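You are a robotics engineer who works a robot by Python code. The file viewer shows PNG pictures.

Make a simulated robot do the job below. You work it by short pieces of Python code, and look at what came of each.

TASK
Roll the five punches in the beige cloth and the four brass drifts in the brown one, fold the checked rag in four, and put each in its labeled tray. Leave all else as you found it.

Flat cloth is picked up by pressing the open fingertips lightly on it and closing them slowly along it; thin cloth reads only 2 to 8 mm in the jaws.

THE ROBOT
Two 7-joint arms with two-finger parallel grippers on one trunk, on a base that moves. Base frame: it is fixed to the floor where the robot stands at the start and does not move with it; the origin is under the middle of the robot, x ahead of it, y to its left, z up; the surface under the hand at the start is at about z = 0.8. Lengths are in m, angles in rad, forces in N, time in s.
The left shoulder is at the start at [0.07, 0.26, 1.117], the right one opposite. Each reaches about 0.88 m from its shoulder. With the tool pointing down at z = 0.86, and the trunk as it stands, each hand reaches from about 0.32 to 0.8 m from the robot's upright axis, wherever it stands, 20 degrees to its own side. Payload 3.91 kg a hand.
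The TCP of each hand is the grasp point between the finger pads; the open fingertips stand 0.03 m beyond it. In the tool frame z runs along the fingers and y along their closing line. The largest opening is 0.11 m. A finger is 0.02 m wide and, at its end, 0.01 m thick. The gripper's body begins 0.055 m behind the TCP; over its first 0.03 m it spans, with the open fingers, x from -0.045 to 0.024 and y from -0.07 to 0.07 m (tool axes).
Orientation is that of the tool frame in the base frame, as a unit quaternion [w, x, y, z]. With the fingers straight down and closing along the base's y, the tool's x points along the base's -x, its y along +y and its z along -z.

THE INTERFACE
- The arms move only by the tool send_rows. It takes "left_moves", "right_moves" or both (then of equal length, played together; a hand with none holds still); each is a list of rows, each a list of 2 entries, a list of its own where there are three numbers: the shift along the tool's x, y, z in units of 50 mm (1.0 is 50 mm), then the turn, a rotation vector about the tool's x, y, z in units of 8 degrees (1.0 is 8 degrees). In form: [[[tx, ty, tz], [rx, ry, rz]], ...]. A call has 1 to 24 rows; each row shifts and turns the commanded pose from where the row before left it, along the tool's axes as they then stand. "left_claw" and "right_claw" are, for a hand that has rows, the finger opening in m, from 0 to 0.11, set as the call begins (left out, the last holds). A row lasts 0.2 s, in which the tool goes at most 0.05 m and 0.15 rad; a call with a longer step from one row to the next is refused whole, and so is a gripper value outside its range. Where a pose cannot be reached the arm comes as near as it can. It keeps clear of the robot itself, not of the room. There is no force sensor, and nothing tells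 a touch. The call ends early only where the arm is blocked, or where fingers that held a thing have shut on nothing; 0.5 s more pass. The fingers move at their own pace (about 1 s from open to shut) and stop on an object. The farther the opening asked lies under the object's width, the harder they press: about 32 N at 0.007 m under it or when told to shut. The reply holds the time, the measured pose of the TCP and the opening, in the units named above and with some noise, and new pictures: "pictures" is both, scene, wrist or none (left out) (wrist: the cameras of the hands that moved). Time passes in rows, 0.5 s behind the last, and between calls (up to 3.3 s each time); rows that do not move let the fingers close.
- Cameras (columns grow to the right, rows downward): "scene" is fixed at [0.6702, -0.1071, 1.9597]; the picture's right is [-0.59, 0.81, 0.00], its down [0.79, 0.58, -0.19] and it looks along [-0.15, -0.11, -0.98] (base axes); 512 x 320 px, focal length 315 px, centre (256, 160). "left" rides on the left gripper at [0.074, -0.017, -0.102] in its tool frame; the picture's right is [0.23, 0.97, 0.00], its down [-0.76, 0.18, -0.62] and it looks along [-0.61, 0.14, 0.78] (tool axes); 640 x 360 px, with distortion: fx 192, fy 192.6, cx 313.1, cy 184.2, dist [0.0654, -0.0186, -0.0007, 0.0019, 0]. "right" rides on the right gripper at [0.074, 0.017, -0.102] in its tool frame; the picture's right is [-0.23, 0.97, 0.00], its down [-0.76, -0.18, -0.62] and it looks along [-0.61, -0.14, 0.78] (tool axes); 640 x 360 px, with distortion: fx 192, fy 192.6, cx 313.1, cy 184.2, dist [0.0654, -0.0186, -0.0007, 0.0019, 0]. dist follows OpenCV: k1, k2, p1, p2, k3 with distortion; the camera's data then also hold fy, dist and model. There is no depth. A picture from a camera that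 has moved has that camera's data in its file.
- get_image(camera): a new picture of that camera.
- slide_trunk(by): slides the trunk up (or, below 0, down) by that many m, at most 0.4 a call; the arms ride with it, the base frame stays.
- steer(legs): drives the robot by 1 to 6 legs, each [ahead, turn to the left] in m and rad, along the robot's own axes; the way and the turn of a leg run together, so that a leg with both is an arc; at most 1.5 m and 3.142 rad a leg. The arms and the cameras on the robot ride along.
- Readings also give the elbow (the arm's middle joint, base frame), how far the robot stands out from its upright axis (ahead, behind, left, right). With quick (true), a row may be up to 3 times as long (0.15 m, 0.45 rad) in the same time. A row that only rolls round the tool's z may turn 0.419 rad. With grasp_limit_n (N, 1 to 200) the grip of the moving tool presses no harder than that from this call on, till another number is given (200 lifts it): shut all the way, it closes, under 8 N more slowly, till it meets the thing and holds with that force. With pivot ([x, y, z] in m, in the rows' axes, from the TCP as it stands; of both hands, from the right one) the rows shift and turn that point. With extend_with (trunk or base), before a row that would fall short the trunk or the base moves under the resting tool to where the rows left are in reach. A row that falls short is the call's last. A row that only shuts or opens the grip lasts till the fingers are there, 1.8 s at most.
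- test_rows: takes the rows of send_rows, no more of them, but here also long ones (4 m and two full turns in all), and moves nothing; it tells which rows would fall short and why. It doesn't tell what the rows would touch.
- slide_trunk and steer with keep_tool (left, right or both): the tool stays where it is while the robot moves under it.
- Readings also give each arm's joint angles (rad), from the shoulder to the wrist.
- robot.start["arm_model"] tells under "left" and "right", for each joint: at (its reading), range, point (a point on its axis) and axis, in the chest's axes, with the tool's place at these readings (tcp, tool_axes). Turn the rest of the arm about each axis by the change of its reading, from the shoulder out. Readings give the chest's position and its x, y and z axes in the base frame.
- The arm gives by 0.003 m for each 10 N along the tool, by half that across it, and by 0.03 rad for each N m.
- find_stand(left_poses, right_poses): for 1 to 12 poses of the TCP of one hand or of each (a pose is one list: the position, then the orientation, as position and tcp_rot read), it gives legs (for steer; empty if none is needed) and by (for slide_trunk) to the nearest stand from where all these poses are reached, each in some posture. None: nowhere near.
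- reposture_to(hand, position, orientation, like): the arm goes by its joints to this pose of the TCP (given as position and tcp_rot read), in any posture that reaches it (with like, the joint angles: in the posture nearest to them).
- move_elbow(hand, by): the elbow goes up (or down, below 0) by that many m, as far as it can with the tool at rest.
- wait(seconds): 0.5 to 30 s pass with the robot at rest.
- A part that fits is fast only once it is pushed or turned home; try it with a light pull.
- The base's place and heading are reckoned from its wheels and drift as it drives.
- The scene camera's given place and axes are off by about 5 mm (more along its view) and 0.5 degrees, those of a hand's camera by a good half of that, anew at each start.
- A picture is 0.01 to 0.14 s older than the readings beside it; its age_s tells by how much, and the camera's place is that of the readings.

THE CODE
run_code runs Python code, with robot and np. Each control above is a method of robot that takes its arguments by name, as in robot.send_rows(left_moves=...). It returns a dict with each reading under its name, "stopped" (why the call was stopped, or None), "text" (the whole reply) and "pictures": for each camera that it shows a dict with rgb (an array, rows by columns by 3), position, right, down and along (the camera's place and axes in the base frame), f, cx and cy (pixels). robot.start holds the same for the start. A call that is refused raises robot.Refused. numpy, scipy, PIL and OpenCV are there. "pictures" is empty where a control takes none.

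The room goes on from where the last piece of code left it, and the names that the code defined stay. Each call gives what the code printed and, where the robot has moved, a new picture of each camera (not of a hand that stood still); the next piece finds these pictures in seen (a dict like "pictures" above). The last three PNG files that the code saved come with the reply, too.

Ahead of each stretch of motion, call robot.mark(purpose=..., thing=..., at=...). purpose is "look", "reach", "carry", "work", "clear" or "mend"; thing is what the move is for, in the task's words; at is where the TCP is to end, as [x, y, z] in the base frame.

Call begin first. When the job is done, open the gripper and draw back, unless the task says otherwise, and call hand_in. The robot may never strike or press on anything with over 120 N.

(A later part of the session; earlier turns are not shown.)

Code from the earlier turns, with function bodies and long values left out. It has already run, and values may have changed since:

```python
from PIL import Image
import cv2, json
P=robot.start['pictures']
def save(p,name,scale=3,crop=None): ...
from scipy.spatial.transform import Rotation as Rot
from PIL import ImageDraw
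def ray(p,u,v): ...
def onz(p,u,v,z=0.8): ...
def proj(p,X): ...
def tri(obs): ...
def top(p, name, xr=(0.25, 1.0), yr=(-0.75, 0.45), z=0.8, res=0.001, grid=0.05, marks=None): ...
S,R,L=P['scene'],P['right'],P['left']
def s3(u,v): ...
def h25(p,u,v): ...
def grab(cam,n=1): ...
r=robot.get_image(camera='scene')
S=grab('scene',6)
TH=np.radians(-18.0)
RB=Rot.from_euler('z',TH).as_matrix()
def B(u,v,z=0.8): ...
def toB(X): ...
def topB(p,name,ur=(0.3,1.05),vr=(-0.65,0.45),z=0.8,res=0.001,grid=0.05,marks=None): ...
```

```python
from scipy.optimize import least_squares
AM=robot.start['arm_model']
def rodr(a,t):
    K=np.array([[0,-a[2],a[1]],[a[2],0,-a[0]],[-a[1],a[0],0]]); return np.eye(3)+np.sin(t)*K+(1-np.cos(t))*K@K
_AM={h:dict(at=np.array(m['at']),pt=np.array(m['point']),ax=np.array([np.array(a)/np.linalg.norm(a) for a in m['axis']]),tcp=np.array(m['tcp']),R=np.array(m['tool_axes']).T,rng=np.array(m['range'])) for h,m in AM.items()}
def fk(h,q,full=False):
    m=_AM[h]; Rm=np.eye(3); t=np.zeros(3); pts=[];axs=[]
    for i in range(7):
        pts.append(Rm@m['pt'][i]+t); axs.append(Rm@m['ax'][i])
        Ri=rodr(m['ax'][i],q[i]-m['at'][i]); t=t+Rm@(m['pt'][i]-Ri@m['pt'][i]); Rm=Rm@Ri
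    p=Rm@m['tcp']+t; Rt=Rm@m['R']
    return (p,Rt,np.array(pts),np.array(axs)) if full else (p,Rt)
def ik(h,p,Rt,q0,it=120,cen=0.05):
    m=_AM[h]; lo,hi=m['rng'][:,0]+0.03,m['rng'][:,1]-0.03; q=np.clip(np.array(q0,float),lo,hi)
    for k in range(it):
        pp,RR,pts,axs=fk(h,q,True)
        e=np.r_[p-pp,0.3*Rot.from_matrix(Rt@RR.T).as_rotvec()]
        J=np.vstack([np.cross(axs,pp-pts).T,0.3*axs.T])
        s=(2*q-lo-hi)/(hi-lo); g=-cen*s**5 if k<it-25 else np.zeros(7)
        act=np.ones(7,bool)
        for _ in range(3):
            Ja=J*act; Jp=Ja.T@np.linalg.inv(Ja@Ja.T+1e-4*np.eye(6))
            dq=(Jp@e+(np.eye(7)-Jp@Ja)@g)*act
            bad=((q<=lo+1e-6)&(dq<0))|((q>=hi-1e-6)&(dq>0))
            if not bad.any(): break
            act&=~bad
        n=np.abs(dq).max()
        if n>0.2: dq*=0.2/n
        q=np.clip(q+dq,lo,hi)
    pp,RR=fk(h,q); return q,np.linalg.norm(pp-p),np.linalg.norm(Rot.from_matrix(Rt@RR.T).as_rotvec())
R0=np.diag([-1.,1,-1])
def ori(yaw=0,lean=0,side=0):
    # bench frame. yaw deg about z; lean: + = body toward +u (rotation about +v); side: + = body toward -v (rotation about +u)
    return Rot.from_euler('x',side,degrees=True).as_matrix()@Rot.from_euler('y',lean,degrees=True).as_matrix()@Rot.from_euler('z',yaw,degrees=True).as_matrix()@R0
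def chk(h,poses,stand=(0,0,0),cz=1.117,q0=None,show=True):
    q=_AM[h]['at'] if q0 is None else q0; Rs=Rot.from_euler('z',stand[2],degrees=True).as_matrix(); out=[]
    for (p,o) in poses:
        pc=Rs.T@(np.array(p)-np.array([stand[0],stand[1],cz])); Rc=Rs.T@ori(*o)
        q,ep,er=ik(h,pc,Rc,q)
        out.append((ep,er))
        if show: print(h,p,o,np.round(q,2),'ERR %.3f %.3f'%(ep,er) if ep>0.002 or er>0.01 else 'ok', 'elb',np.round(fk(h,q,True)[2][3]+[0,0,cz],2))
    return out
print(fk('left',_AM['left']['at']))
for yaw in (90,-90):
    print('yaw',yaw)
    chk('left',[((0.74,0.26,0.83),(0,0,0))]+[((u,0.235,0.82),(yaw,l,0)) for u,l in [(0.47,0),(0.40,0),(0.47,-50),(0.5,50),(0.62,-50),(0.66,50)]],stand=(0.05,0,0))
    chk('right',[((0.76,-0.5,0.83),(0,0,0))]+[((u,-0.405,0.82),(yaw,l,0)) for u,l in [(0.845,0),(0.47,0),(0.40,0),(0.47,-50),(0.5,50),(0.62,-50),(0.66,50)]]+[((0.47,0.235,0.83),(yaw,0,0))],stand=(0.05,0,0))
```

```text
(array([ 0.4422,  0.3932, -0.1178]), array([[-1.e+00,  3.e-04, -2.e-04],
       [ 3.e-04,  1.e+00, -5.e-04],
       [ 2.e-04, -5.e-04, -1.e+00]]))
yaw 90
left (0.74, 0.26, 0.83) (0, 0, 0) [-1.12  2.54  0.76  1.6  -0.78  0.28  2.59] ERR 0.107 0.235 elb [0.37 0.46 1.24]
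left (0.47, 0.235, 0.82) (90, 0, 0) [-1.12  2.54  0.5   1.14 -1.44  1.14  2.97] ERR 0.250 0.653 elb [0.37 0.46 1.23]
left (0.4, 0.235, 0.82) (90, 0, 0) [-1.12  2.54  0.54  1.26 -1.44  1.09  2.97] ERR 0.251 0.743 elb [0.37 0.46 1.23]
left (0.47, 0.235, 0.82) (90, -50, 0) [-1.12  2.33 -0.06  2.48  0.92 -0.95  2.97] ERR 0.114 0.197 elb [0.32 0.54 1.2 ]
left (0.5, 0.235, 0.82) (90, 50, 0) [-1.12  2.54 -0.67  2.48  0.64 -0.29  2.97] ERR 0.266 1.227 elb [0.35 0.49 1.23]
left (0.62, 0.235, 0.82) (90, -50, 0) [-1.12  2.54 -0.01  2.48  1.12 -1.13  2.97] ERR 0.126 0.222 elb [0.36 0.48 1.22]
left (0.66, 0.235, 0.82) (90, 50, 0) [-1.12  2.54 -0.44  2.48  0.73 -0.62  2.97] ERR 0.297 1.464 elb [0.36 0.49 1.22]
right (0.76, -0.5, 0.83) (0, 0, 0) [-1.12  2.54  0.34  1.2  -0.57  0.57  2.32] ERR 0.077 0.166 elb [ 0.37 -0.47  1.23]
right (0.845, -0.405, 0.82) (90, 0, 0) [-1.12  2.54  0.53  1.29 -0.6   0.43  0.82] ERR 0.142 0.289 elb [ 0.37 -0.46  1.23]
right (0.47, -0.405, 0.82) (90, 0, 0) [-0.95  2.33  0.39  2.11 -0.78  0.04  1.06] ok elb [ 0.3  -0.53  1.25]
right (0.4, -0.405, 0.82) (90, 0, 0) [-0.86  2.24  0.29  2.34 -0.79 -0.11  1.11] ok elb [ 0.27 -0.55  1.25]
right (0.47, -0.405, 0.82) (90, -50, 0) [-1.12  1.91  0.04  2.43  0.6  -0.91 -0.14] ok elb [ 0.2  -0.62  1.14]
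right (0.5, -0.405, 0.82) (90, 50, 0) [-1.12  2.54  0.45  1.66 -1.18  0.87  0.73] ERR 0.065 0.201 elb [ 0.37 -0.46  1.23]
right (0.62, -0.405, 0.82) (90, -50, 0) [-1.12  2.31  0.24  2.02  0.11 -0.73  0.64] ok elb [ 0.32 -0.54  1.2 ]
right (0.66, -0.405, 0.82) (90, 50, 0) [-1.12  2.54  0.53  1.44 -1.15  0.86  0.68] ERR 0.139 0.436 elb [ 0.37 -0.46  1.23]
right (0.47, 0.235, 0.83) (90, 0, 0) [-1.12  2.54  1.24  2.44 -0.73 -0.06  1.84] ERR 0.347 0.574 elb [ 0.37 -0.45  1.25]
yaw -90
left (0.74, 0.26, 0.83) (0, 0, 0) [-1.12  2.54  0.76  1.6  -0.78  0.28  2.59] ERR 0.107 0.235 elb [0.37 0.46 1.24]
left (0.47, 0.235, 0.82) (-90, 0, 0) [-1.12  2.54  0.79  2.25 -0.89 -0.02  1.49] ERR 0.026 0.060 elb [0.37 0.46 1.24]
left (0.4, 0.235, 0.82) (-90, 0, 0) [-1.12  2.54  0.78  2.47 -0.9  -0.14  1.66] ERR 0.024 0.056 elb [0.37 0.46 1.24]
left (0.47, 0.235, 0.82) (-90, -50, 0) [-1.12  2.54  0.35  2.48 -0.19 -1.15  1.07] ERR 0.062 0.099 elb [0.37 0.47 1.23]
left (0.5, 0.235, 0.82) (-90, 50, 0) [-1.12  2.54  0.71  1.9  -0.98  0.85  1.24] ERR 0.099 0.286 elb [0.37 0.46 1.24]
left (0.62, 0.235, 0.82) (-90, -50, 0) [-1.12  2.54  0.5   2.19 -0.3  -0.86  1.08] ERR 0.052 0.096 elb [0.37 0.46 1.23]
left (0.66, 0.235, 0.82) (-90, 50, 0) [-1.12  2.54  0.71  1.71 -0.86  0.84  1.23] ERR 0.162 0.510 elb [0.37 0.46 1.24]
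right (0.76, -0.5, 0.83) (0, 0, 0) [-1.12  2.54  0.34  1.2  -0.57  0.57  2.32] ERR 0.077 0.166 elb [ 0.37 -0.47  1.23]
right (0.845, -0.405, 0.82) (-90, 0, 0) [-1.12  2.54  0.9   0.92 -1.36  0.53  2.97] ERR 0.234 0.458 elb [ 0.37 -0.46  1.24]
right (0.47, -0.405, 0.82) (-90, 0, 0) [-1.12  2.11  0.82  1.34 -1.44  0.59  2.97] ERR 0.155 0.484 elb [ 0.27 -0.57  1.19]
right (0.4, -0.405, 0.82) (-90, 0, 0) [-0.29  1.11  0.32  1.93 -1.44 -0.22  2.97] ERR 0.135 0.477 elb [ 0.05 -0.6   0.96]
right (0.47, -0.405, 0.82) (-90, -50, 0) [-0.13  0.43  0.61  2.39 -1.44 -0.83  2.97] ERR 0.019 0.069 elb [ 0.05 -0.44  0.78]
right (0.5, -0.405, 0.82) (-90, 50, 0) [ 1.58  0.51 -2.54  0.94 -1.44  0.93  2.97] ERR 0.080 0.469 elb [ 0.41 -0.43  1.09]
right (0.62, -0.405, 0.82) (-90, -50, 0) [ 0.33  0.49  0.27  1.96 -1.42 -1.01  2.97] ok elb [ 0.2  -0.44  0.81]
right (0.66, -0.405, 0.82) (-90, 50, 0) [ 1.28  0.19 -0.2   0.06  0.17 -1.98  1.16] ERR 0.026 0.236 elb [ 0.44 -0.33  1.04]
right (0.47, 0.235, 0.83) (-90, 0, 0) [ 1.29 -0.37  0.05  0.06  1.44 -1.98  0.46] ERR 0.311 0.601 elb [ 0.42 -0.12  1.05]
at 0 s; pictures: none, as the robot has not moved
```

```python
import time
def bfk(h,Q):
    m=_AM[h]; N=len(Q); Rm=np.tile(np.eye(3),(N,1,1)); t=np.zeros((N,3)); pts=np.zeros((N,7,3)); axs=np.zeros((N,7,3))
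    for i in range(7):
        a=m['ax'][i]; pts[:,i]=Rm@m['pt'][i]+t; axs[:,i]=Rm@a
        K=np.array([[0,-a[2],a[1]],[a[2],0,-a[0]],[-a[1],a[0],0]]); th=(Q[:,i]-m['at'][i])[:,None,None]
        Ri=np.eye(3)+np.sin(th)*K+(1-np.cos(th))*(K@K)
        t=t+np.einsum('nij,nj->ni',Rm,m['pt'][i]-Ri@m['pt'][i]); Rm=Rm@Ri
    return Rm@m['tcp']+t,Rm@m['R'],pts,axs
def bik(h,Pp,Rt,Q0,it=70,cen=0.04,mg=0.03):
    m=_AM[h]; lo,hi=m['rng'][:,0]+mg,m['rng'][:,1]-mg; Q=np.clip(np.array(Q0,float),lo,hi)
    for k in range(it):
        pp,RR,pts,axs=bfk(h,Q)
        e=np.c_[Pp-pp,0.3*Rot.from_matrix(Rt@RR.transpose(0,2,1)).as_rotvec()]
        J=np.concatenate([np.cross(axs,pp[:,None]-pts),0.3*axs],2).transpose(0,2,1)
        s=(2*Q-lo-hi)/(hi-lo); g=-cen*s**5 if k<it-15 else 0*s
        act=np.ones(Q.shape,bool)
        for _ in range(2):
            Ja=J*act[:,None,:]; Jp=Ja.transpose(0,2,1)@np.linalg.inv(Ja@Ja.transpose(0,2,1)+2e-4*np.eye(6))
            dq=(np.einsum('nij,nj->ni',Jp,e-np.einsum('nij,nj->ni',Ja,g))+g)*act
            act=act&~(((Q<=lo+1e-6)&(dq<0))|((Q>=hi-1e-6)&(dq>0)))
        n=np.abs(dq).max(1,keepdims=True); dq*=np.minimum(1,0.25/(n+1e-9))
        Q=np.clip(Q+dq,lo,hi)
    pp,RR,pts,_=bfk(h,Q)
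    return Q,np.linalg.norm(pp-Pp,axis=1),np.linalg.norm(Rot.from_matrix(Rt@RR.transpose(0,2,1)).as_rotvec(),axis=1),pts
def reachmap(h,o,z,cz,xs,ys,q0=None):
    G=np.array([[x,y,z-cz] for x in xs for y in ys]); N=len(G)
    q0=_AM[h]['at'].copy() if q0 is None else np.array(q0)
    Q,ep,er,pts=bik(h,G,np.tile(ori(*o),(N,1,1)),np.tile(q0,(N,1)))
    return ((ep<0.002)&(er<0.01)).reshape(len(xs),len(ys))
xs=np.arange(0.9,0.19,-0.05); ys=np.arange(0.6,-0.31,-0.05)
qL=_AM['left']['at'].copy(); qL[6]=1.1
t=time.time()
for cz in (1.117,1.2,1.28,1.35,1.42):
    print('cz',cz,' cols y from 0.6 to -0.3; lean -50,0,+35,+50')
    Ms=[reachmap('left',(-90,l,0),0.82,cz,xs,ys,qL) for l in (-50,0,35,50)]
    for i,x in enumerate(xs): print('%.2f'%x,'  '.join(''.join('#' if b else '.' for b in M[i]) for M in Ms))
print(time.time()-t)
```

```text
cz 1.117  cols y from 0.6 to -0.3; lean -50,0,+35,+50
0.90 ...................  ...................  ...................  ...................
0.85 ...................  ...................  ...................  ...................
0.80 ...................  ...................  ...................  ...................
0.75 ...................  ...................  ...................  ...................
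0.70 ...................  ...................  ...................  ...................
0.65 ...................  ...................  ...................  ...................
0.60 #####..............  ...................  ...................  ...................
0.55 ######.............  #####..............  ...................  ...................
0.50 #####..............  ######.............  ...................  ...................
0.45 #####..............  #######............  ...................  ...................
0.40 ####...............  #######............  ...................  ...................
0.35 ####...............  #######............  #####..............  ...................
0.30 ###................  #####..............  ######.............  ...................
0.25 ###................  ###................  ######.............  .###...............
0.20 ###................  ###................  ######.............  #####..............
cz 1.2  cols y from 0.6 to -0.3; lean -50,0,+35,+50
0.90 ...................  ...................  ...................  ...................
0.85 ...................  ...................  ...................  ...................
0.80 ...................  ...................  ...................  ...................
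0.75 ...................  ...................  ...................  ...................
0.70 ...................  ...................  ...................  ...................
0.65 ...................  ...................  ...................  ...................
0.60 ...................  ...................  ...................  ...................
0.55 ...................  ...................  ...................  ...................
0.50 ...................  ...................  ...................  ...................
0.45 ##.................  .###...............  ...................  ...................
0.40 ###................  #####..............  ...................  ...................
0.35 ######.............  #####..............  ...................  ...................
0.30 #####..............  #####..............  ...................  ...................
0.25 #####..............  ####...............  ...................  ...................
0.20 #####..............  ####...............  ##.................  ...................
cz 1.28  cols y from 0.6 to -0.3; lean -50,0,+35,+50
0.90 ...................  ...................  ...................  ...................
0.85 ...................  ...................  ...................  ...................
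0.80 ...................  ...................  ...................  ...................
0.75 ...................  ...................  ...................  ...................
0.70 ...................  ...................  ...................  ...................
0.65 ...................  ...................  ...................  ...................
0.60 ...................  ...................  ...................  ...................
0.55 ...................  ...................  ...................  ...................
0.50 ...................  ...................  ...................  ...................
0.45 ...................  ...................  ...................  ...................
0.40 ####...............  ...................  ...................  ...................
0.35 #######............  ...................  ...................  ...................
0.30 #######............  ...................  ...................  ...................
0.25 ########...........  ##.................  ...................  ...................
0.20 #########..........  ###................  ...................  ...................
cz 1.35  cols y from 0.6 to -0.3; lean -50,0,+35,+50
0.90 ...................  ...................  ...................  ...................
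0.85 ...................  ...................  ...................  ...................
0.80 ...................  ...................  ...................  ...................
0.75 ...................  ...................  ...................  ...................
0.70 ...................  ...................  ...................  ...................
0.65 ...................  ...................  ...................  ...................
0.60 ...................  ...................  ...................  ...................
0.55 ...................  ...................  ...................  ...................
0.50 ...................  ...................  ...................  ...................
0.45 ...................  ...................  ...................  ...................
0.40 #####..............  ...................  ...................  ...................
0.35 #######............  ...................  ...................  ...................
0.30 ########...........  ...................  ...................  ...................
0.25 ########...........  ...................  ...................  ...................
0.20 ##########.........  ######.............  ...................  ...................
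cz 1.42  cols y from 0.6 to -0.3; lean -50,0,+35,+50
0.90 ...................  ...................  ...................  ...................
0.85 ...................  ...................  ...................  ...................
0.80 ...................  ...................  ...................  ...................
0.75 ...................  ...................  ...................  ...................
0.70 ...................  ...................  ...................  ...................
0.65 ...................  ...................  ...................  ...................
0.60 ...................  ...................  ...................  ...................
0.55 ...................  ...................  ...................  ...................
0.50 ...................  ...................  ...................  ...................
0.45 #..................  ...................  ...................  ...................
0.40 #.###..............  ...................  ...................  ...................
0.35 #######............  ...................  ...................  ...................
0.30 ########...........  ...................  ...................  ...................
0.25 #########..........  ###................  ...................  ...................
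0.20 ##########.........  ######.............  ...................  ...................
3.263760805130005
at 0 s; pictures: none, as the robot has not moved
```

```python
rng=np.random.default_rng(0)
def allik(h,p,Rt,n=150,cen=0.04):
    m=_AM[h]; Q0=rng.uniform(m['rng'][:,0],m['rng'][:,1],(n,7))
    Q,ep,er,pts=bik(h,np.tile(p,(n,1)),np.tile(Rt,(n,1,1)),Q0,it=120,cen=cen)
    ok=(ep<0.002)&(er<0.01); Q=Q[ok]; E=pts[ok,3]; out=[]
    for q,e in zip(Q,E):
        if all(np.abs(q-o[0]).max()>0.35 for o in out): out.append((q,e))
    return out
np.set_printoptions(precision=3,suppress=True,linewidth=200)
for cz in (1.117,1.0,1.25):
  for p,o in [((0.7,0.25,0.83),(0,0,0)),((0.45,0.235,0.82),(-90,0,0)),((0.45,0.235,0.82),(-90,-50,0)),((0.5,0.235,0.82),(-90,50,0))]:
    print(cz,p,o)
    for q,e in allik('left',np.array(p)-[0,0,cz],ori(*o)): print('   ',q.round(2),(e+[0,0,cz]).round(2))
r=robot.test_rows(left_moves=[[[-(0.7-0.4425)/0.05,(0.25-0.393)/0.05,(1.0-0.83)/0.05],[0,0,0]]]); print(r['text'])
```

```text
1.117 (0.7, 0.25, 0.83) (0, 0, 0)
    [ 1.64 -0.08  2.33  0.48  1.23  0.69 -2.07] [0.45 0.25 1.12]
    [ 1.33 -0.14  0.01  0.23  1.31 -1.52 -1.18] [0.44 0.21 1.06]
    [ 0.98 -0.01 -0.05  0.97  0.11 -1.96 -0.06] [0.4  0.26 0.93]
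    [ 1.65  0.06 -2.34  0.51 -1.21  0.69  2.13] [0.45 0.26 1.12]
    [ 1.28  0.09  0.11  0.31 -1.3  -1.66  1.18] [0.44 0.3  1.04]
1.117 (0.45, 0.235, 0.82) (-90, 0, 0)
    [ 1.79  0.58 -2.04  2.09 -1.18 -0.    1.46] [0.4  0.44 1.18]
1.117 (0.45, 0.235, 0.82) (-90, -50, 0)
    [ 0.03  0.4  -0.32  2.47 -0.19 -1.55 -0.87] [0.11 0.4  0.77]
    [ 0.71  0.9  -1.37  2.47  0.19 -1.55 -0.31] [0.24 0.54 0.93]
    [ 0.37  0.79 -0.92  2.47  0.06 -1.56 -0.5 ] [0.19 0.51 0.86]
    [ 1.06  0.91 -1.81  2.47  0.29 -1.54 -0.15] [0.29 0.54 0.98]
1.117 (0.5, 0.235, 0.82) (-90, 50, 0)
1.0 (0.7, 0.25, 0.83) (0, 0, 0)
    [ 1.55 -0.13 -0.24  0.06  1.39 -1.81 -1.25] [0.44 0.2  1.02]
    [ 1.87  0.04 -2.52  0.62 -1.22  0.93  2.18] [0.44 0.26 1.09]
    [ 1.55  0.1   0.24  0.06 -1.39 -1.81  1.29] [0.45 0.3  1.02]
    [ 1.87 -0.06  2.52  0.6   1.24  0.93 -2.12] [0.44 0.25 1.09]
1.0 (0.45, 0.235, 0.82) (-90, 0, 0)
    [-1.09  2.54  1.19  2.14 -1.28  0.27  1.5 ] [0.37 0.45 1.14]
    [ 2.09  0.59 -2.02  2.15 -1.22  0.28  1.51] [0.36 0.45 1.15]
1.0 (0.45, 0.235, 0.82) (-90, -50, 0)
1.0 (0.5, 0.235, 0.82) (-90, 50, 0)
1.25 (0.7, 0.25, 0.83) (0, 0, 0)
    [ 1.03 -0.09  0.03  0.44  0.66 -1.44 -0.6 ] [0.41 0.23 1.08]
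    [ 1.06  0.07 -0.08  0.39 -0.7  -1.41  0.67] [0.41 0.29 1.09]
    [ 0.92 -0.01 -0.01  0.66  0.01 -1.59  0.01] [0.39 0.25 1.05]
1.25 (0.45, 0.235, 0.82) (-90, 0, 0)
    [ 1.38  0.58 -1.91  1.85 -1.18 -0.27  1.24] [0.39 0.44 1.18]
1.25 (0.45, 0.235, 0.82) (-90, -50, 0)
    [ 1.37  0.33 -2.46  2.12 -1.12 -1.48  1.94] [0.42 0.37 1.16]
    [ 0.32  0.7  -1.35  2.12  1.08 -1.11 -1.22] [0.17 0.48 0.96]
    [-0.24  0.09 -0.24  2.14  0.33 -1.01 -1.66] [0.01 0.29 0.88]
    [-0.05  0.48 -0.74  2.14  0.73 -1.05 -1.42] [0.07 0.42 0.9 ]
1.25 (0.5, 0.235, 0.82) (-90, 50, 0)
left hand would fall short: row 1 (row 1: joint 1, 2 at its end (1 is at the shoulder); short by 0.162 m and 0.0 rad; another posture of the arm reaches the last pose; with extend_with the robot looks for a place from which the rows are in reach)
at 0 s; pictures: scene
```

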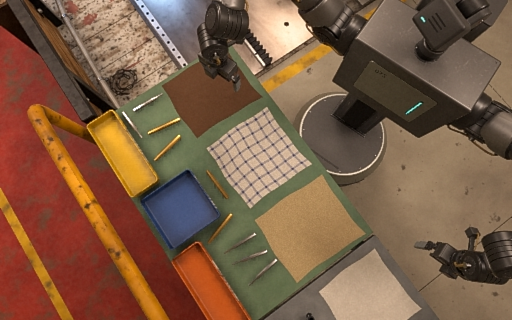

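```python
seeds=np.array([[1.0,0.5,-1.0,1.5,0,-1.3,0],[1.6,0.5,-2.0,1.6,-1.0,0,1.4],[0.3,0.3,-0.3,1.8,0.3,-1.3,-1.0],[1.3,0.1,0,0.4,0,-1.7,0],[1.6,-0.1,2.0,1.0,1.1,0.5,-2],[1.2,0.8,-1.5,1.5,-1,-1,1.2],[1.0,0.3,-0.5,1.0,1,-1.3,-1.5],[2.0,0.8,-2.2,1.8,-0.8,0.5,0.5]])
def reachall(h,o,z,cz,xs,ys):
    G=np.array([[x,y,z-cz] for x in xs for y in ys]); N=len(G); K=len(seeds)
    sd=seeds.copy()
    Q,ep,er,pts=bik(h,np.repeat(G,K,0),np.tile(ori(*o),(N*K,1,1)),np.tile(sd,(N,1)),it=60)
    ok=(ep<0.002)&(er<0.01)&(pts[:,3,2]+cz>0.9)
    return ok.reshape(N,K).any(1).reshape(len(xs),len(ys))
xs=np.arange(0.85,0.14,-0.05); ys=np.arange(0.8,-0.31,-0.05)
t=time.time()
for cz in (1.05,1.15,1.25,1.35):
    print('cz',cz,' cols y from 0.8 to -0.3; yaw -90: lean -50,0,+25,+45; yaw+90: lean 0,+45')
    Ms=[reachall('left',o,0.82,cz,xs,ys) for o in [(-90,-50,0),(-90,0,0),(-90,25,0),(-90,45,0),(90,0,0),(90,45,0)]]
    for i,x in enumerate(xs): print('%.2f'%x,'  '.join(''.join('#' if b else '.' for b in M[i]) for M in Ms))
print(time.time()-t)
```

```text
######....  .##################....
0.35 #######................  #.##..####..#######....  #......############....  #.......###########....  ##########...######....  ###################....
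0.30 ######.................  ######.#.......####....  .......#############...  ........############...  ########.......####....  ####################...
0.25 ######.................  #######.........##.....  ........#....######....  ........############...  #######.........##.....  ####################...
0.20 ######.................  ######..........#......  ###............####....  ........##..########...  ######..........#......  ##########..########...
0.15 ######.................  ######.................  ####............##.....  ...............####....  ######.................  ########.......####....
cz 1.15  cols y from 0.8 to -0.3; yaw -90: lean -50,0,+25,+45; yaw+90: lean 0,+45
0.85 ........#######........  .......................  .......................  .......................  .......................  .......................
0.80 .....############......  .......................  .......................  .......................  .......................  .......................
0.75 ....###############....  .......................  .......................  .......................  .......................  .......................
0.70 ..##################...  ......##########.......  .......................  .......................  ......##########.......  .......................
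0.65 .###################...  ....#############......  ........######.........  .......................  ....#############......  .......................
0.60 .####################..  ...###############.....  ......##......###......  .......................  ...##############......  .......................
0.55 #####################..  ..################.....  ....##.#########.......  .......................  ..################.....  .......................
0.50 #####################..  .##################....  ..##.#############.....  .......................  .##################....  .......................
0.45 #####################..  ###################....  .##.##############.....  .........########......  ###################....  .....############......
0.40 ##########...###...##..  ###################....  .#.################....  ........##########.....  ###################....  ...###############.....
0.35 ########...............  ###################....  ###################....  .#.....############....  ###################....  .##################....
0.30 ########...............  #########....######....  ###################....  #.....#############....  #########....######....  ###################....
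0.25 #######................  ########.......###.....  #.....#############....  #.....#############....  ########.......###.....  ###################....
0.20 #######................  #######.........#......  ####...##.....#####....  #......#############...  #######.........#......  ####################...
0.15 #######................  #######................  ######.........####....  .......####.#######....  #######................  ###################....
cz 1.25  cols y from 0.8 to -0.3; yaw -90: lean -50,0,+25,+45; yaw+90: lean 0,+45
0.85 .......................  .......................  .......................  .......................  .......................  .......................
0.80 .......########........  .......................  .......................  .......................  .......................  .......................
0.75 .....#############.....  .......................  .......................  .......................  .......................  .......................
0.70 ....###############....  ........#######........  .......................  .......................  ........#######........  .......................
0.65 ..##################...  .....############......  .......................  .......................  .....############......  .......................
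0.60 ..##################...  ....##############.....  .......########........  .......................  ....##############.....  .......................
0.55 .###################...  ...###############.....  .....############......  .........#####.........  ...###############.....  .........#####.........
0.50 #####################..  ..#################....  ...##############......  ......#........##......  ..################.....  ......#.........#......
0.45 #####################..  .##################....  ..################.....  ....##...######........  .##################....  ....##.########........
0.40 #####################..  ###################....  .##################....  ...#...##########......  ###################....  ...#.############......
0.35 #####################..  ####################...  .##################....  ..##.#############.....  ####################...  ..################.....
0.30 ###############....#...  ###################....  ###################....  .##################....  ###################....  .##################....
0.25 ###############........  ##################.....  ###################....  ###################....  ##################.....  ###################....
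0.20 ###############........  #########....####......  ###################....  ###################....  #########....####......  ###################....
0.15 ###############........  #########.....#........  ###################....  ###################....  #########.....#........  ###################....
cz 1.35  cols y from 0.8 to -0.3; yaw -90: lean -50,0,+25,+45; yaw+90: lean 0,+45
0.85 .......................  .......................  .......................  .......................  .......................  .......................
0.80 .......................  .......................  .......................  .......................  .......................  .......................
0.75 ........#######........  .......................  .......................  .......................  .......................  .......................
0.70 ......###########......  .......................  .......................  .......................  .......................  .......................
0.65 ....##############.....  ........#######........  .......................  .......................  ........#######........  .......................
0.60 ...################....  .....############......  .......................  .......................  ......###########......  .......................
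0.55 ..##################...  ....##############.....  .......########........  .......................  ....##############.....  .......................
0.50 ..##################...  ...################....  .....############......  ..........###..........  ...################....  ..........###..........
0.45 .###################...  ..#################....  ....#############......  ......##########.......  ..#################....  ......##########.......
0.40 .###################...  .##################....  ...###############.....  .....############......  .##################....  .....##########.#......
0.35 ####################...  .###################...  ..################.....  ...##############......  .###################...  ...##############......
0.30 ####################...  ####################...  .##################....  ...###############.....  ####################...  ...###############.....
0.25 ####################...  ####################...  .##################....  ..################.....  ####################...  ..################.....
0.20 ###################....  #####################..  ###################....  .##################....  #####################..  .##################....
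0.15 ##################.....  #####################..  ####################...  .##################....  #####################..  .##################....
26.91937279701233
at 0 s; pictures: none, as the robot has not moved
```

```python
R=grab('right',4); L=grab('left',4)
print('coil',tri([s3(368,245),h25(R,402,275)]))
print('pipe clamp',tri([s3(300,238),h25(R,377,322)]),tri([s3(190,48),h25(R,108,280)]))
print('strip',tri([s3(548,190),h25(R,350,45)]))
print('bench corner',tri([s3(1116,699),h25(L,560,197)]))
print('leg foot',onz(L,690/2.5,120/2.5,0), toB(onz(L,690/2.5,120/2.5,0)))
for z in (0.9,1.0,1.1): print('rail',z,toB(onz(S,100/3,325/3,z)),toB(onz(S,470/3,950/3,z)))
save(S,'s1.png',6,crop=(200,0,440,200))
def margin(h,q):
    r=_AM[h]['rng']; return np.minimum(q-r[:,0],r[:,1]-q).min()
def best(h,p,o,stand,cz):
    Rs=Rot.from_euler('z',stand[2],degrees=True).as_matrix()
    pc=Rs.T@(np.array(p)-np.array([stand[0],stand[1],cz])); Rc=Rs.T@ori(*o); K=len(seeds)
    Q,ep,er,pts=bik(h,np.tile(pc,(K,1)),np.tile(Rc,(K,1,1)),seeds,it=120,cen=0.1)
    ok=(ep<0.002)&(er<0.01)
    if not ok.any(): return 'NO %.3f'%ep.min()
    i=max(np.where(ok)[0],key=lambda i:margin(h,Q[i])); return 'm=%.2f q=%s elb=%s'%(margin(h,Q[i]),Q[i].round(2),(pts[i,3]+[0,0,cz]).round(2))
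for stand,cz in [((0.2,-0.085,28),1.25),((0.24,-0.06,28),1.27)]:
    print(stand,cz)
    for nm,h,p,o in [('P1','left',(0.745,0.26,0.832),(0,0,0)),('P2','left',(0.75,0.197,0.832),(-14,0,0)),('P3','right',(0.75,0.136,0.832),(0,0,0)),('P4','right',(0.76,-0.508,0.832),(0,0,0)),('P5','right',(0.845,-0.475,0.832),(90,0,0)),('P5b','right',(0.845,-0.475,0.832),(-90,0,0)),
       ('dst','left',(0.58,0.245,0.835),(-90,0,0)),('dst','right',(0.58,0.225,0.835),(90,0,0)),('flap','left',(0.67,0.316,0.83),(-90,0,0)),('flap','right',(0.67,0.156,0.83),(90,0,0)),('flap2','right',(0.54,0.156,0.84),(90,0,0)),
       ('roll','left',(0.58,0.236,0.833),(-90,10,0)),('roll','left',(0.52,0.236,0.84),(-90,-60,0)),('tray','left',(0.935,0.2,0.85),(-90,-20,0))]:
        print('  ',nm,h,best(h,p,o,stand,cz))
```

```text
coil (array([ 0.466, -1.349,  0.025]), [np.float64(0.005155849889326493), np.float64(0.005155849889326285)])
pipe clamp (array([ 0.543, -1.467,  0.041]), [np.float64(0.004403142328159403), np.float64(0.004403142328159348)]) (array([ 0.338, -2.006,  0.009]), [np.float64(0.004760350220320912), np.float64(0.004760350220320509)])
strip (array([ 0.156, -1.052,  0.172]), [np.float64(0.023233416205123536), np.float64(0.023233416205123713)])
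bench corner (array([0.456, 0.26 , 0.777]), [np.float64(0.0009512478798095938), np.float64(0.0009512478798095539)])
leg foot [0.483 0.227 0.   ] [0.389 0.365 0.   ]
rail 0.9 [ 1.083 -0.669  0.9  ] [1.095 0.165 0.9  ]
rail 1.0 [ 1.044 -0.596  1.   ] [1.055 0.159 1.   ]
rail 1.1 [ 1.005 -0.523  1.1  ] [1.015 0.153 1.1  ]
(0.2, -0.085, 28) 1.25
   P1 left m=0.16 q=[ 0.82 -0.24 -0.17  0.82 -0.36 -1.67  0.16] elb=[0.36 0.16 1.02]
   P2 left m=0.09 q=[ 0.82 -0.31 -0.23  0.79 -0.49 -1.66  0.13] elb=[0.35 0.14 1.03]
   P3 right m=0.15 q=[ 0.62 -0.19 -0.42  1.2   0.36 -1.86  0.6 ] elb=[ 0.31 -0.18  0.97]
   P4 right m=0.48 q=[ 0.87  1.55 -1.46  1.67 -0.99 -0.07  2.16] elb=[ 0.1  -0.64  1.23]
   P5 right m=0.34 q=[ 1.14  1.34 -1.59  1.36 -1.12 -0.01  0.51] elb=[ 0.18 -0.62  1.2 ]
   P5b right m=0.39 q=[ 1.26  1.34 -1.76  1.37 -1.08  0.03 -2.61] elb=[ 0.18 -0.62  1.21]
   dst left m=0.31 q=[ 1.46  0.23 -1.96  1.62 -1.16 -0.13  0.89] elb=[0.44 0.32 1.2 ]
   dst right m=0.09 q=[ 1.38 -0.31 -1.88  1.05 -1.26 -0.03  1.87] elb=[ 0.41 -0.12  1.17]
   flap left m=0.28 q=[ 1.42  0.14 -1.91  1.03 -1.19  0.05  0.44] elb=[0.44 0.28 1.18]
   flap right m=0.26 q=[ 1.41 -0.06 -1.91  1.19 -1.21 -0.03  1.76] elb=[ 0.44 -0.21  1.18]
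   flap2 right m=0.22 q=[ 1.43 -0.18 -1.93  1.53 -1.23 -0.12  2.2 ] elb=[ 0.43 -0.16  1.19]
   roll left m=0.27 q=[ 1.49  0.11 -2.04  1.45 -1.2   0.11  0.86] elb=[0.45 0.28 1.21]
   roll left m=0.37 q=[ 0.36  0.73 -1.41  2.14  0.6  -0.79 -1.06] elb=[0.18 0.49 0.97]
   tray left NO 0.081
(0.24, -0.06, 28) 1.27
   P1 left m=0.20 q=[ 1.32 -0.1  -1.78  0.73 -1.26 -0.03  1.93] elb=[0.43 0.19 1.17]
   P2 left m=0.19 q=[ 1.31 -0.21 -1.8   0.7  -1.27 -0.04  1.78] elb=[0.42 0.15 1.17]
   P3 right m=0.10 q=[ 0.49 -0.14 -0.48  1.39  0.33 -1.9   0.67] elb=[ 0.27 -0.19  0.95]
   P4 right m=0.68 q=[ 0.45  1.62 -1.24  1.73 -0.79 -0.07  2.15] elb=[ 0.08 -0.64  1.26]
   P5 right m=0.44 q=[ 0.94  1.42 -1.49  1.46 -1.02 -0.03  0.51] elb=[ 0.14 -0.63  1.22]
   P5b right m=0.39 q=[ 1.06  1.42 -1.64  1.47 -0.99 -0.01 -2.61] elb=[ 0.14 -0.63  1.23]
   dst left m=0.31 q=[ 1.41  0.24 -1.98  1.76 -1.16 -0.23  1.01] elb=[0.44 0.32 1.2 ]
   dst right m=0.12 q=[ 1.33 -0.28 -1.89  1.23 -1.26 -0.14  2.01] elb=[ 0.41 -0.13  1.18]
   flap left m=0.30 q=[ 1.38  0.21 -1.9   1.27 -1.17 -0.07  0.59] elb=[0.44 0.31 1.19]
   flap right m=0.26 q=[ 1.37 -0.02 -1.91  1.38 -1.2  -0.14  1.9 ] elb=[ 0.44 -0.22  1.18]
   flap2 right m=0.21 q=[ 1.37 -0.19 -1.95  1.64 -1.24 -0.22  2.32] elb=[ 0.43 -0.16  1.18]
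   roll left m=0.28 q=[ 1.44  0.13 -2.04  1.6  -1.19  0.    0.98] elb=[0.44 0.28 1.21]
   roll left m=0.35 q=[ 0.16  0.69 -1.34  2.17  0.71 -0.7  -1.26] elb=[0.13 0.48 0.97]
   tray left NO 0.045
at 0 s; pictures: s1.png
```

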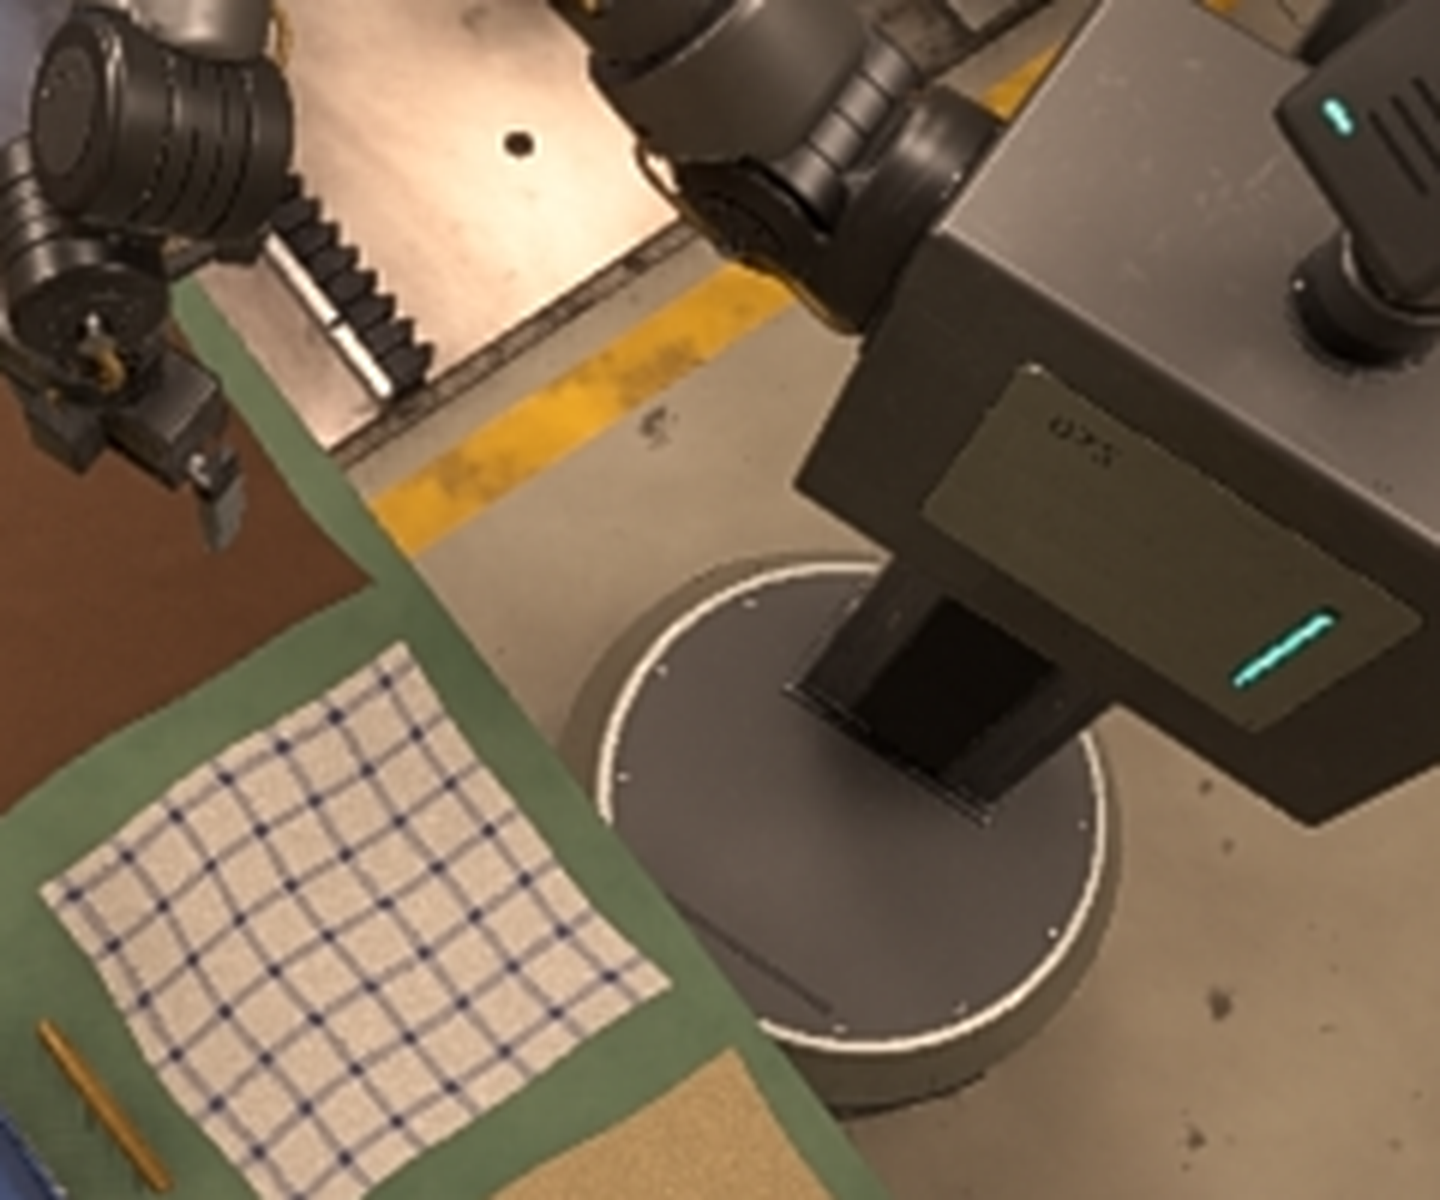

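```python
for z in (0.85,0.9,0.95,1.0,1.05):
    print(z,onz(S,200+795/6,487/6,z),onz(S,200+1313/6,828/6,z))
STATE=dict(robot.start)
def upd(r):
    for k,v in r.items():
        if k not in('pictures','text'): STATE[k]=v
    if r.get('stopped'): print('STOPPED:',r['stopped'])
    return r
robot.mark(purpose='reach',thing='punches',at=list(B(0.745,0.26,0.95)))
r=upd(robot.slide_trunk(by=0.15)); print(r['text'])
r=upd(robot.steer(legs=[[0,np.radians(-31.5)],[0.257,0],[0,np.radians(41.5)]])); print(r['text'])
```

```text
0.85 [ 0.086 -0.18   0.85 ] [0.083 0.195 0.85 ]
0.9 [ 0.112 -0.177  0.9  ] [0.11  0.182 0.9  ]
0.95 [ 0.138 -0.173  0.95 ] [0.136 0.168 0.95 ]
1.0 [ 0.165 -0.17   1.   ] [0.163 0.154 1.   ]
1.05 [ 0.191 -0.167  1.05 ] [0.189 0.141 1.05 ]
t: 2.4
left_position: [0.4426, 0.3934, 1.1484]
left_tcp_rot: [-0.001, 0.0, 1.0, 0.0]
left_gripper_width: 0.1098
left_joint angles: [-0.557, 2.368, 0.532, 2.066, -1.072, 0.48, 2.62]
left_elbow: [0.242, 0.513, 1.492]
right_position: [0.3753, -0.4615, 1.1963]
right_tcp_rot: [-0.001, 0.0, 1.0, 0.0]
right_gripper_width: 0.1098
right_joint angles: [-0.176, 2.285, 0.25, 2.133, -1.161, 0.586, 2.416]
right_elbow: [0.144, -0.541, 1.511]
trunk travel left (down, up): [-0.777, 0.163]
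robot x, y, heading: [0.0004, -0.0005, 0.001]
stands out: [0.5, 0.28, 0.6, 0.62]
chest position: [0.0005, -0.0001, 1.2669]
chest axes: [[1.0, 0.0, -0.0004], [0.0, 1.0, 0.0001], [0.0004, -0.0001, 1.0]]
t: 8.4
left_position: [0.5896, 0.3218, 1.1495]
left_tcp_rot: [0.0, -0.085, 0.996, 0.0]
left_gripper_width: 0.1098
left_joint angles: [-0.557, 2.37, 0.532, 2.065, -1.07, 0.482, 2.62]
left_elbow: [0.371, 0.406, 1.493]
right_position: [0.6662, -0.5313, 1.1971]
right_tcp_rot: [0.0, -0.085, 0.996, 0.0]
right_gripper_width: 0.1098
right_joint angles: [-0.176, 2.286, 0.25, 2.133, -1.159, 0.588, 2.417]
right_elbow: [0.452, -0.649, 1.512]
trunk travel left (down, up): [-0.777, 0.163]
robot x, y, heading: [0.2204, -0.1385, 0.172]
stands out: [0.5, 0.28, 0.6, 0.62]
chest position: [0.2192, -0.1401, 1.267]
chest axes: [[0.9858, 0.168, 0.0], [-0.168, 0.9858, 0.0002], [0.0001, -0.0002, 1.0]]
at 8 s; pictures: scene, right, left
```

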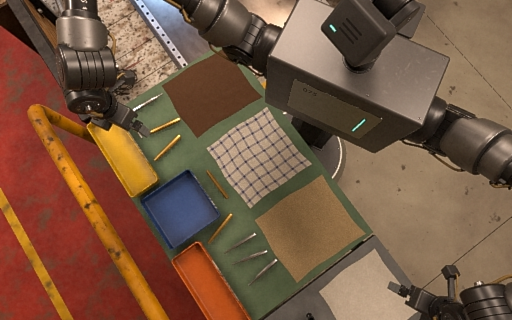

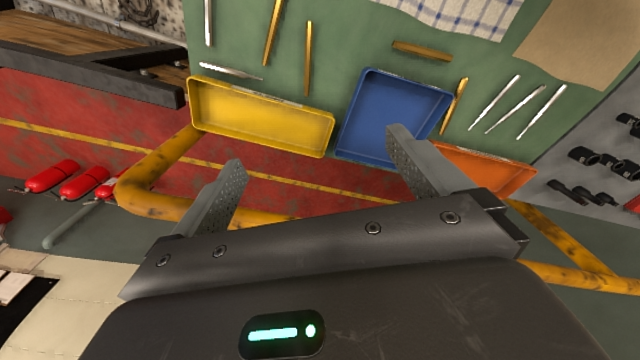

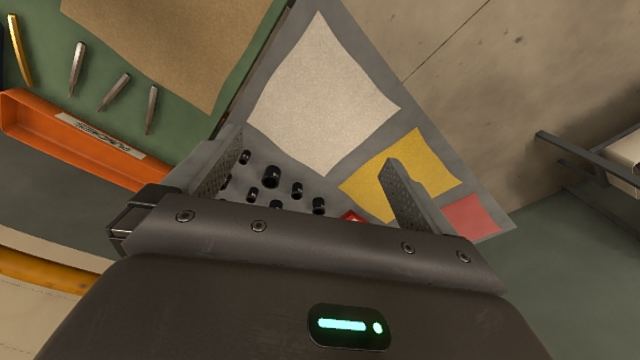

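```python
R=grab('right',4); L=grab('left',4); S1=grab('scene',4)
topB(R,'t1.png',res=0.0007,z=0.805); topB(L,'t2.png',res=0.0007,z=0.805); topB(S1,'t0.png',res=0.0007,z=0.805)
print(toB(R['position']),toB(L['position']))
```

```text
[ 0.725 -0.319  1.299] [0.404 0.439 1.252]
at 8 s; pictures: t1.png, t2.png, t0.png
```

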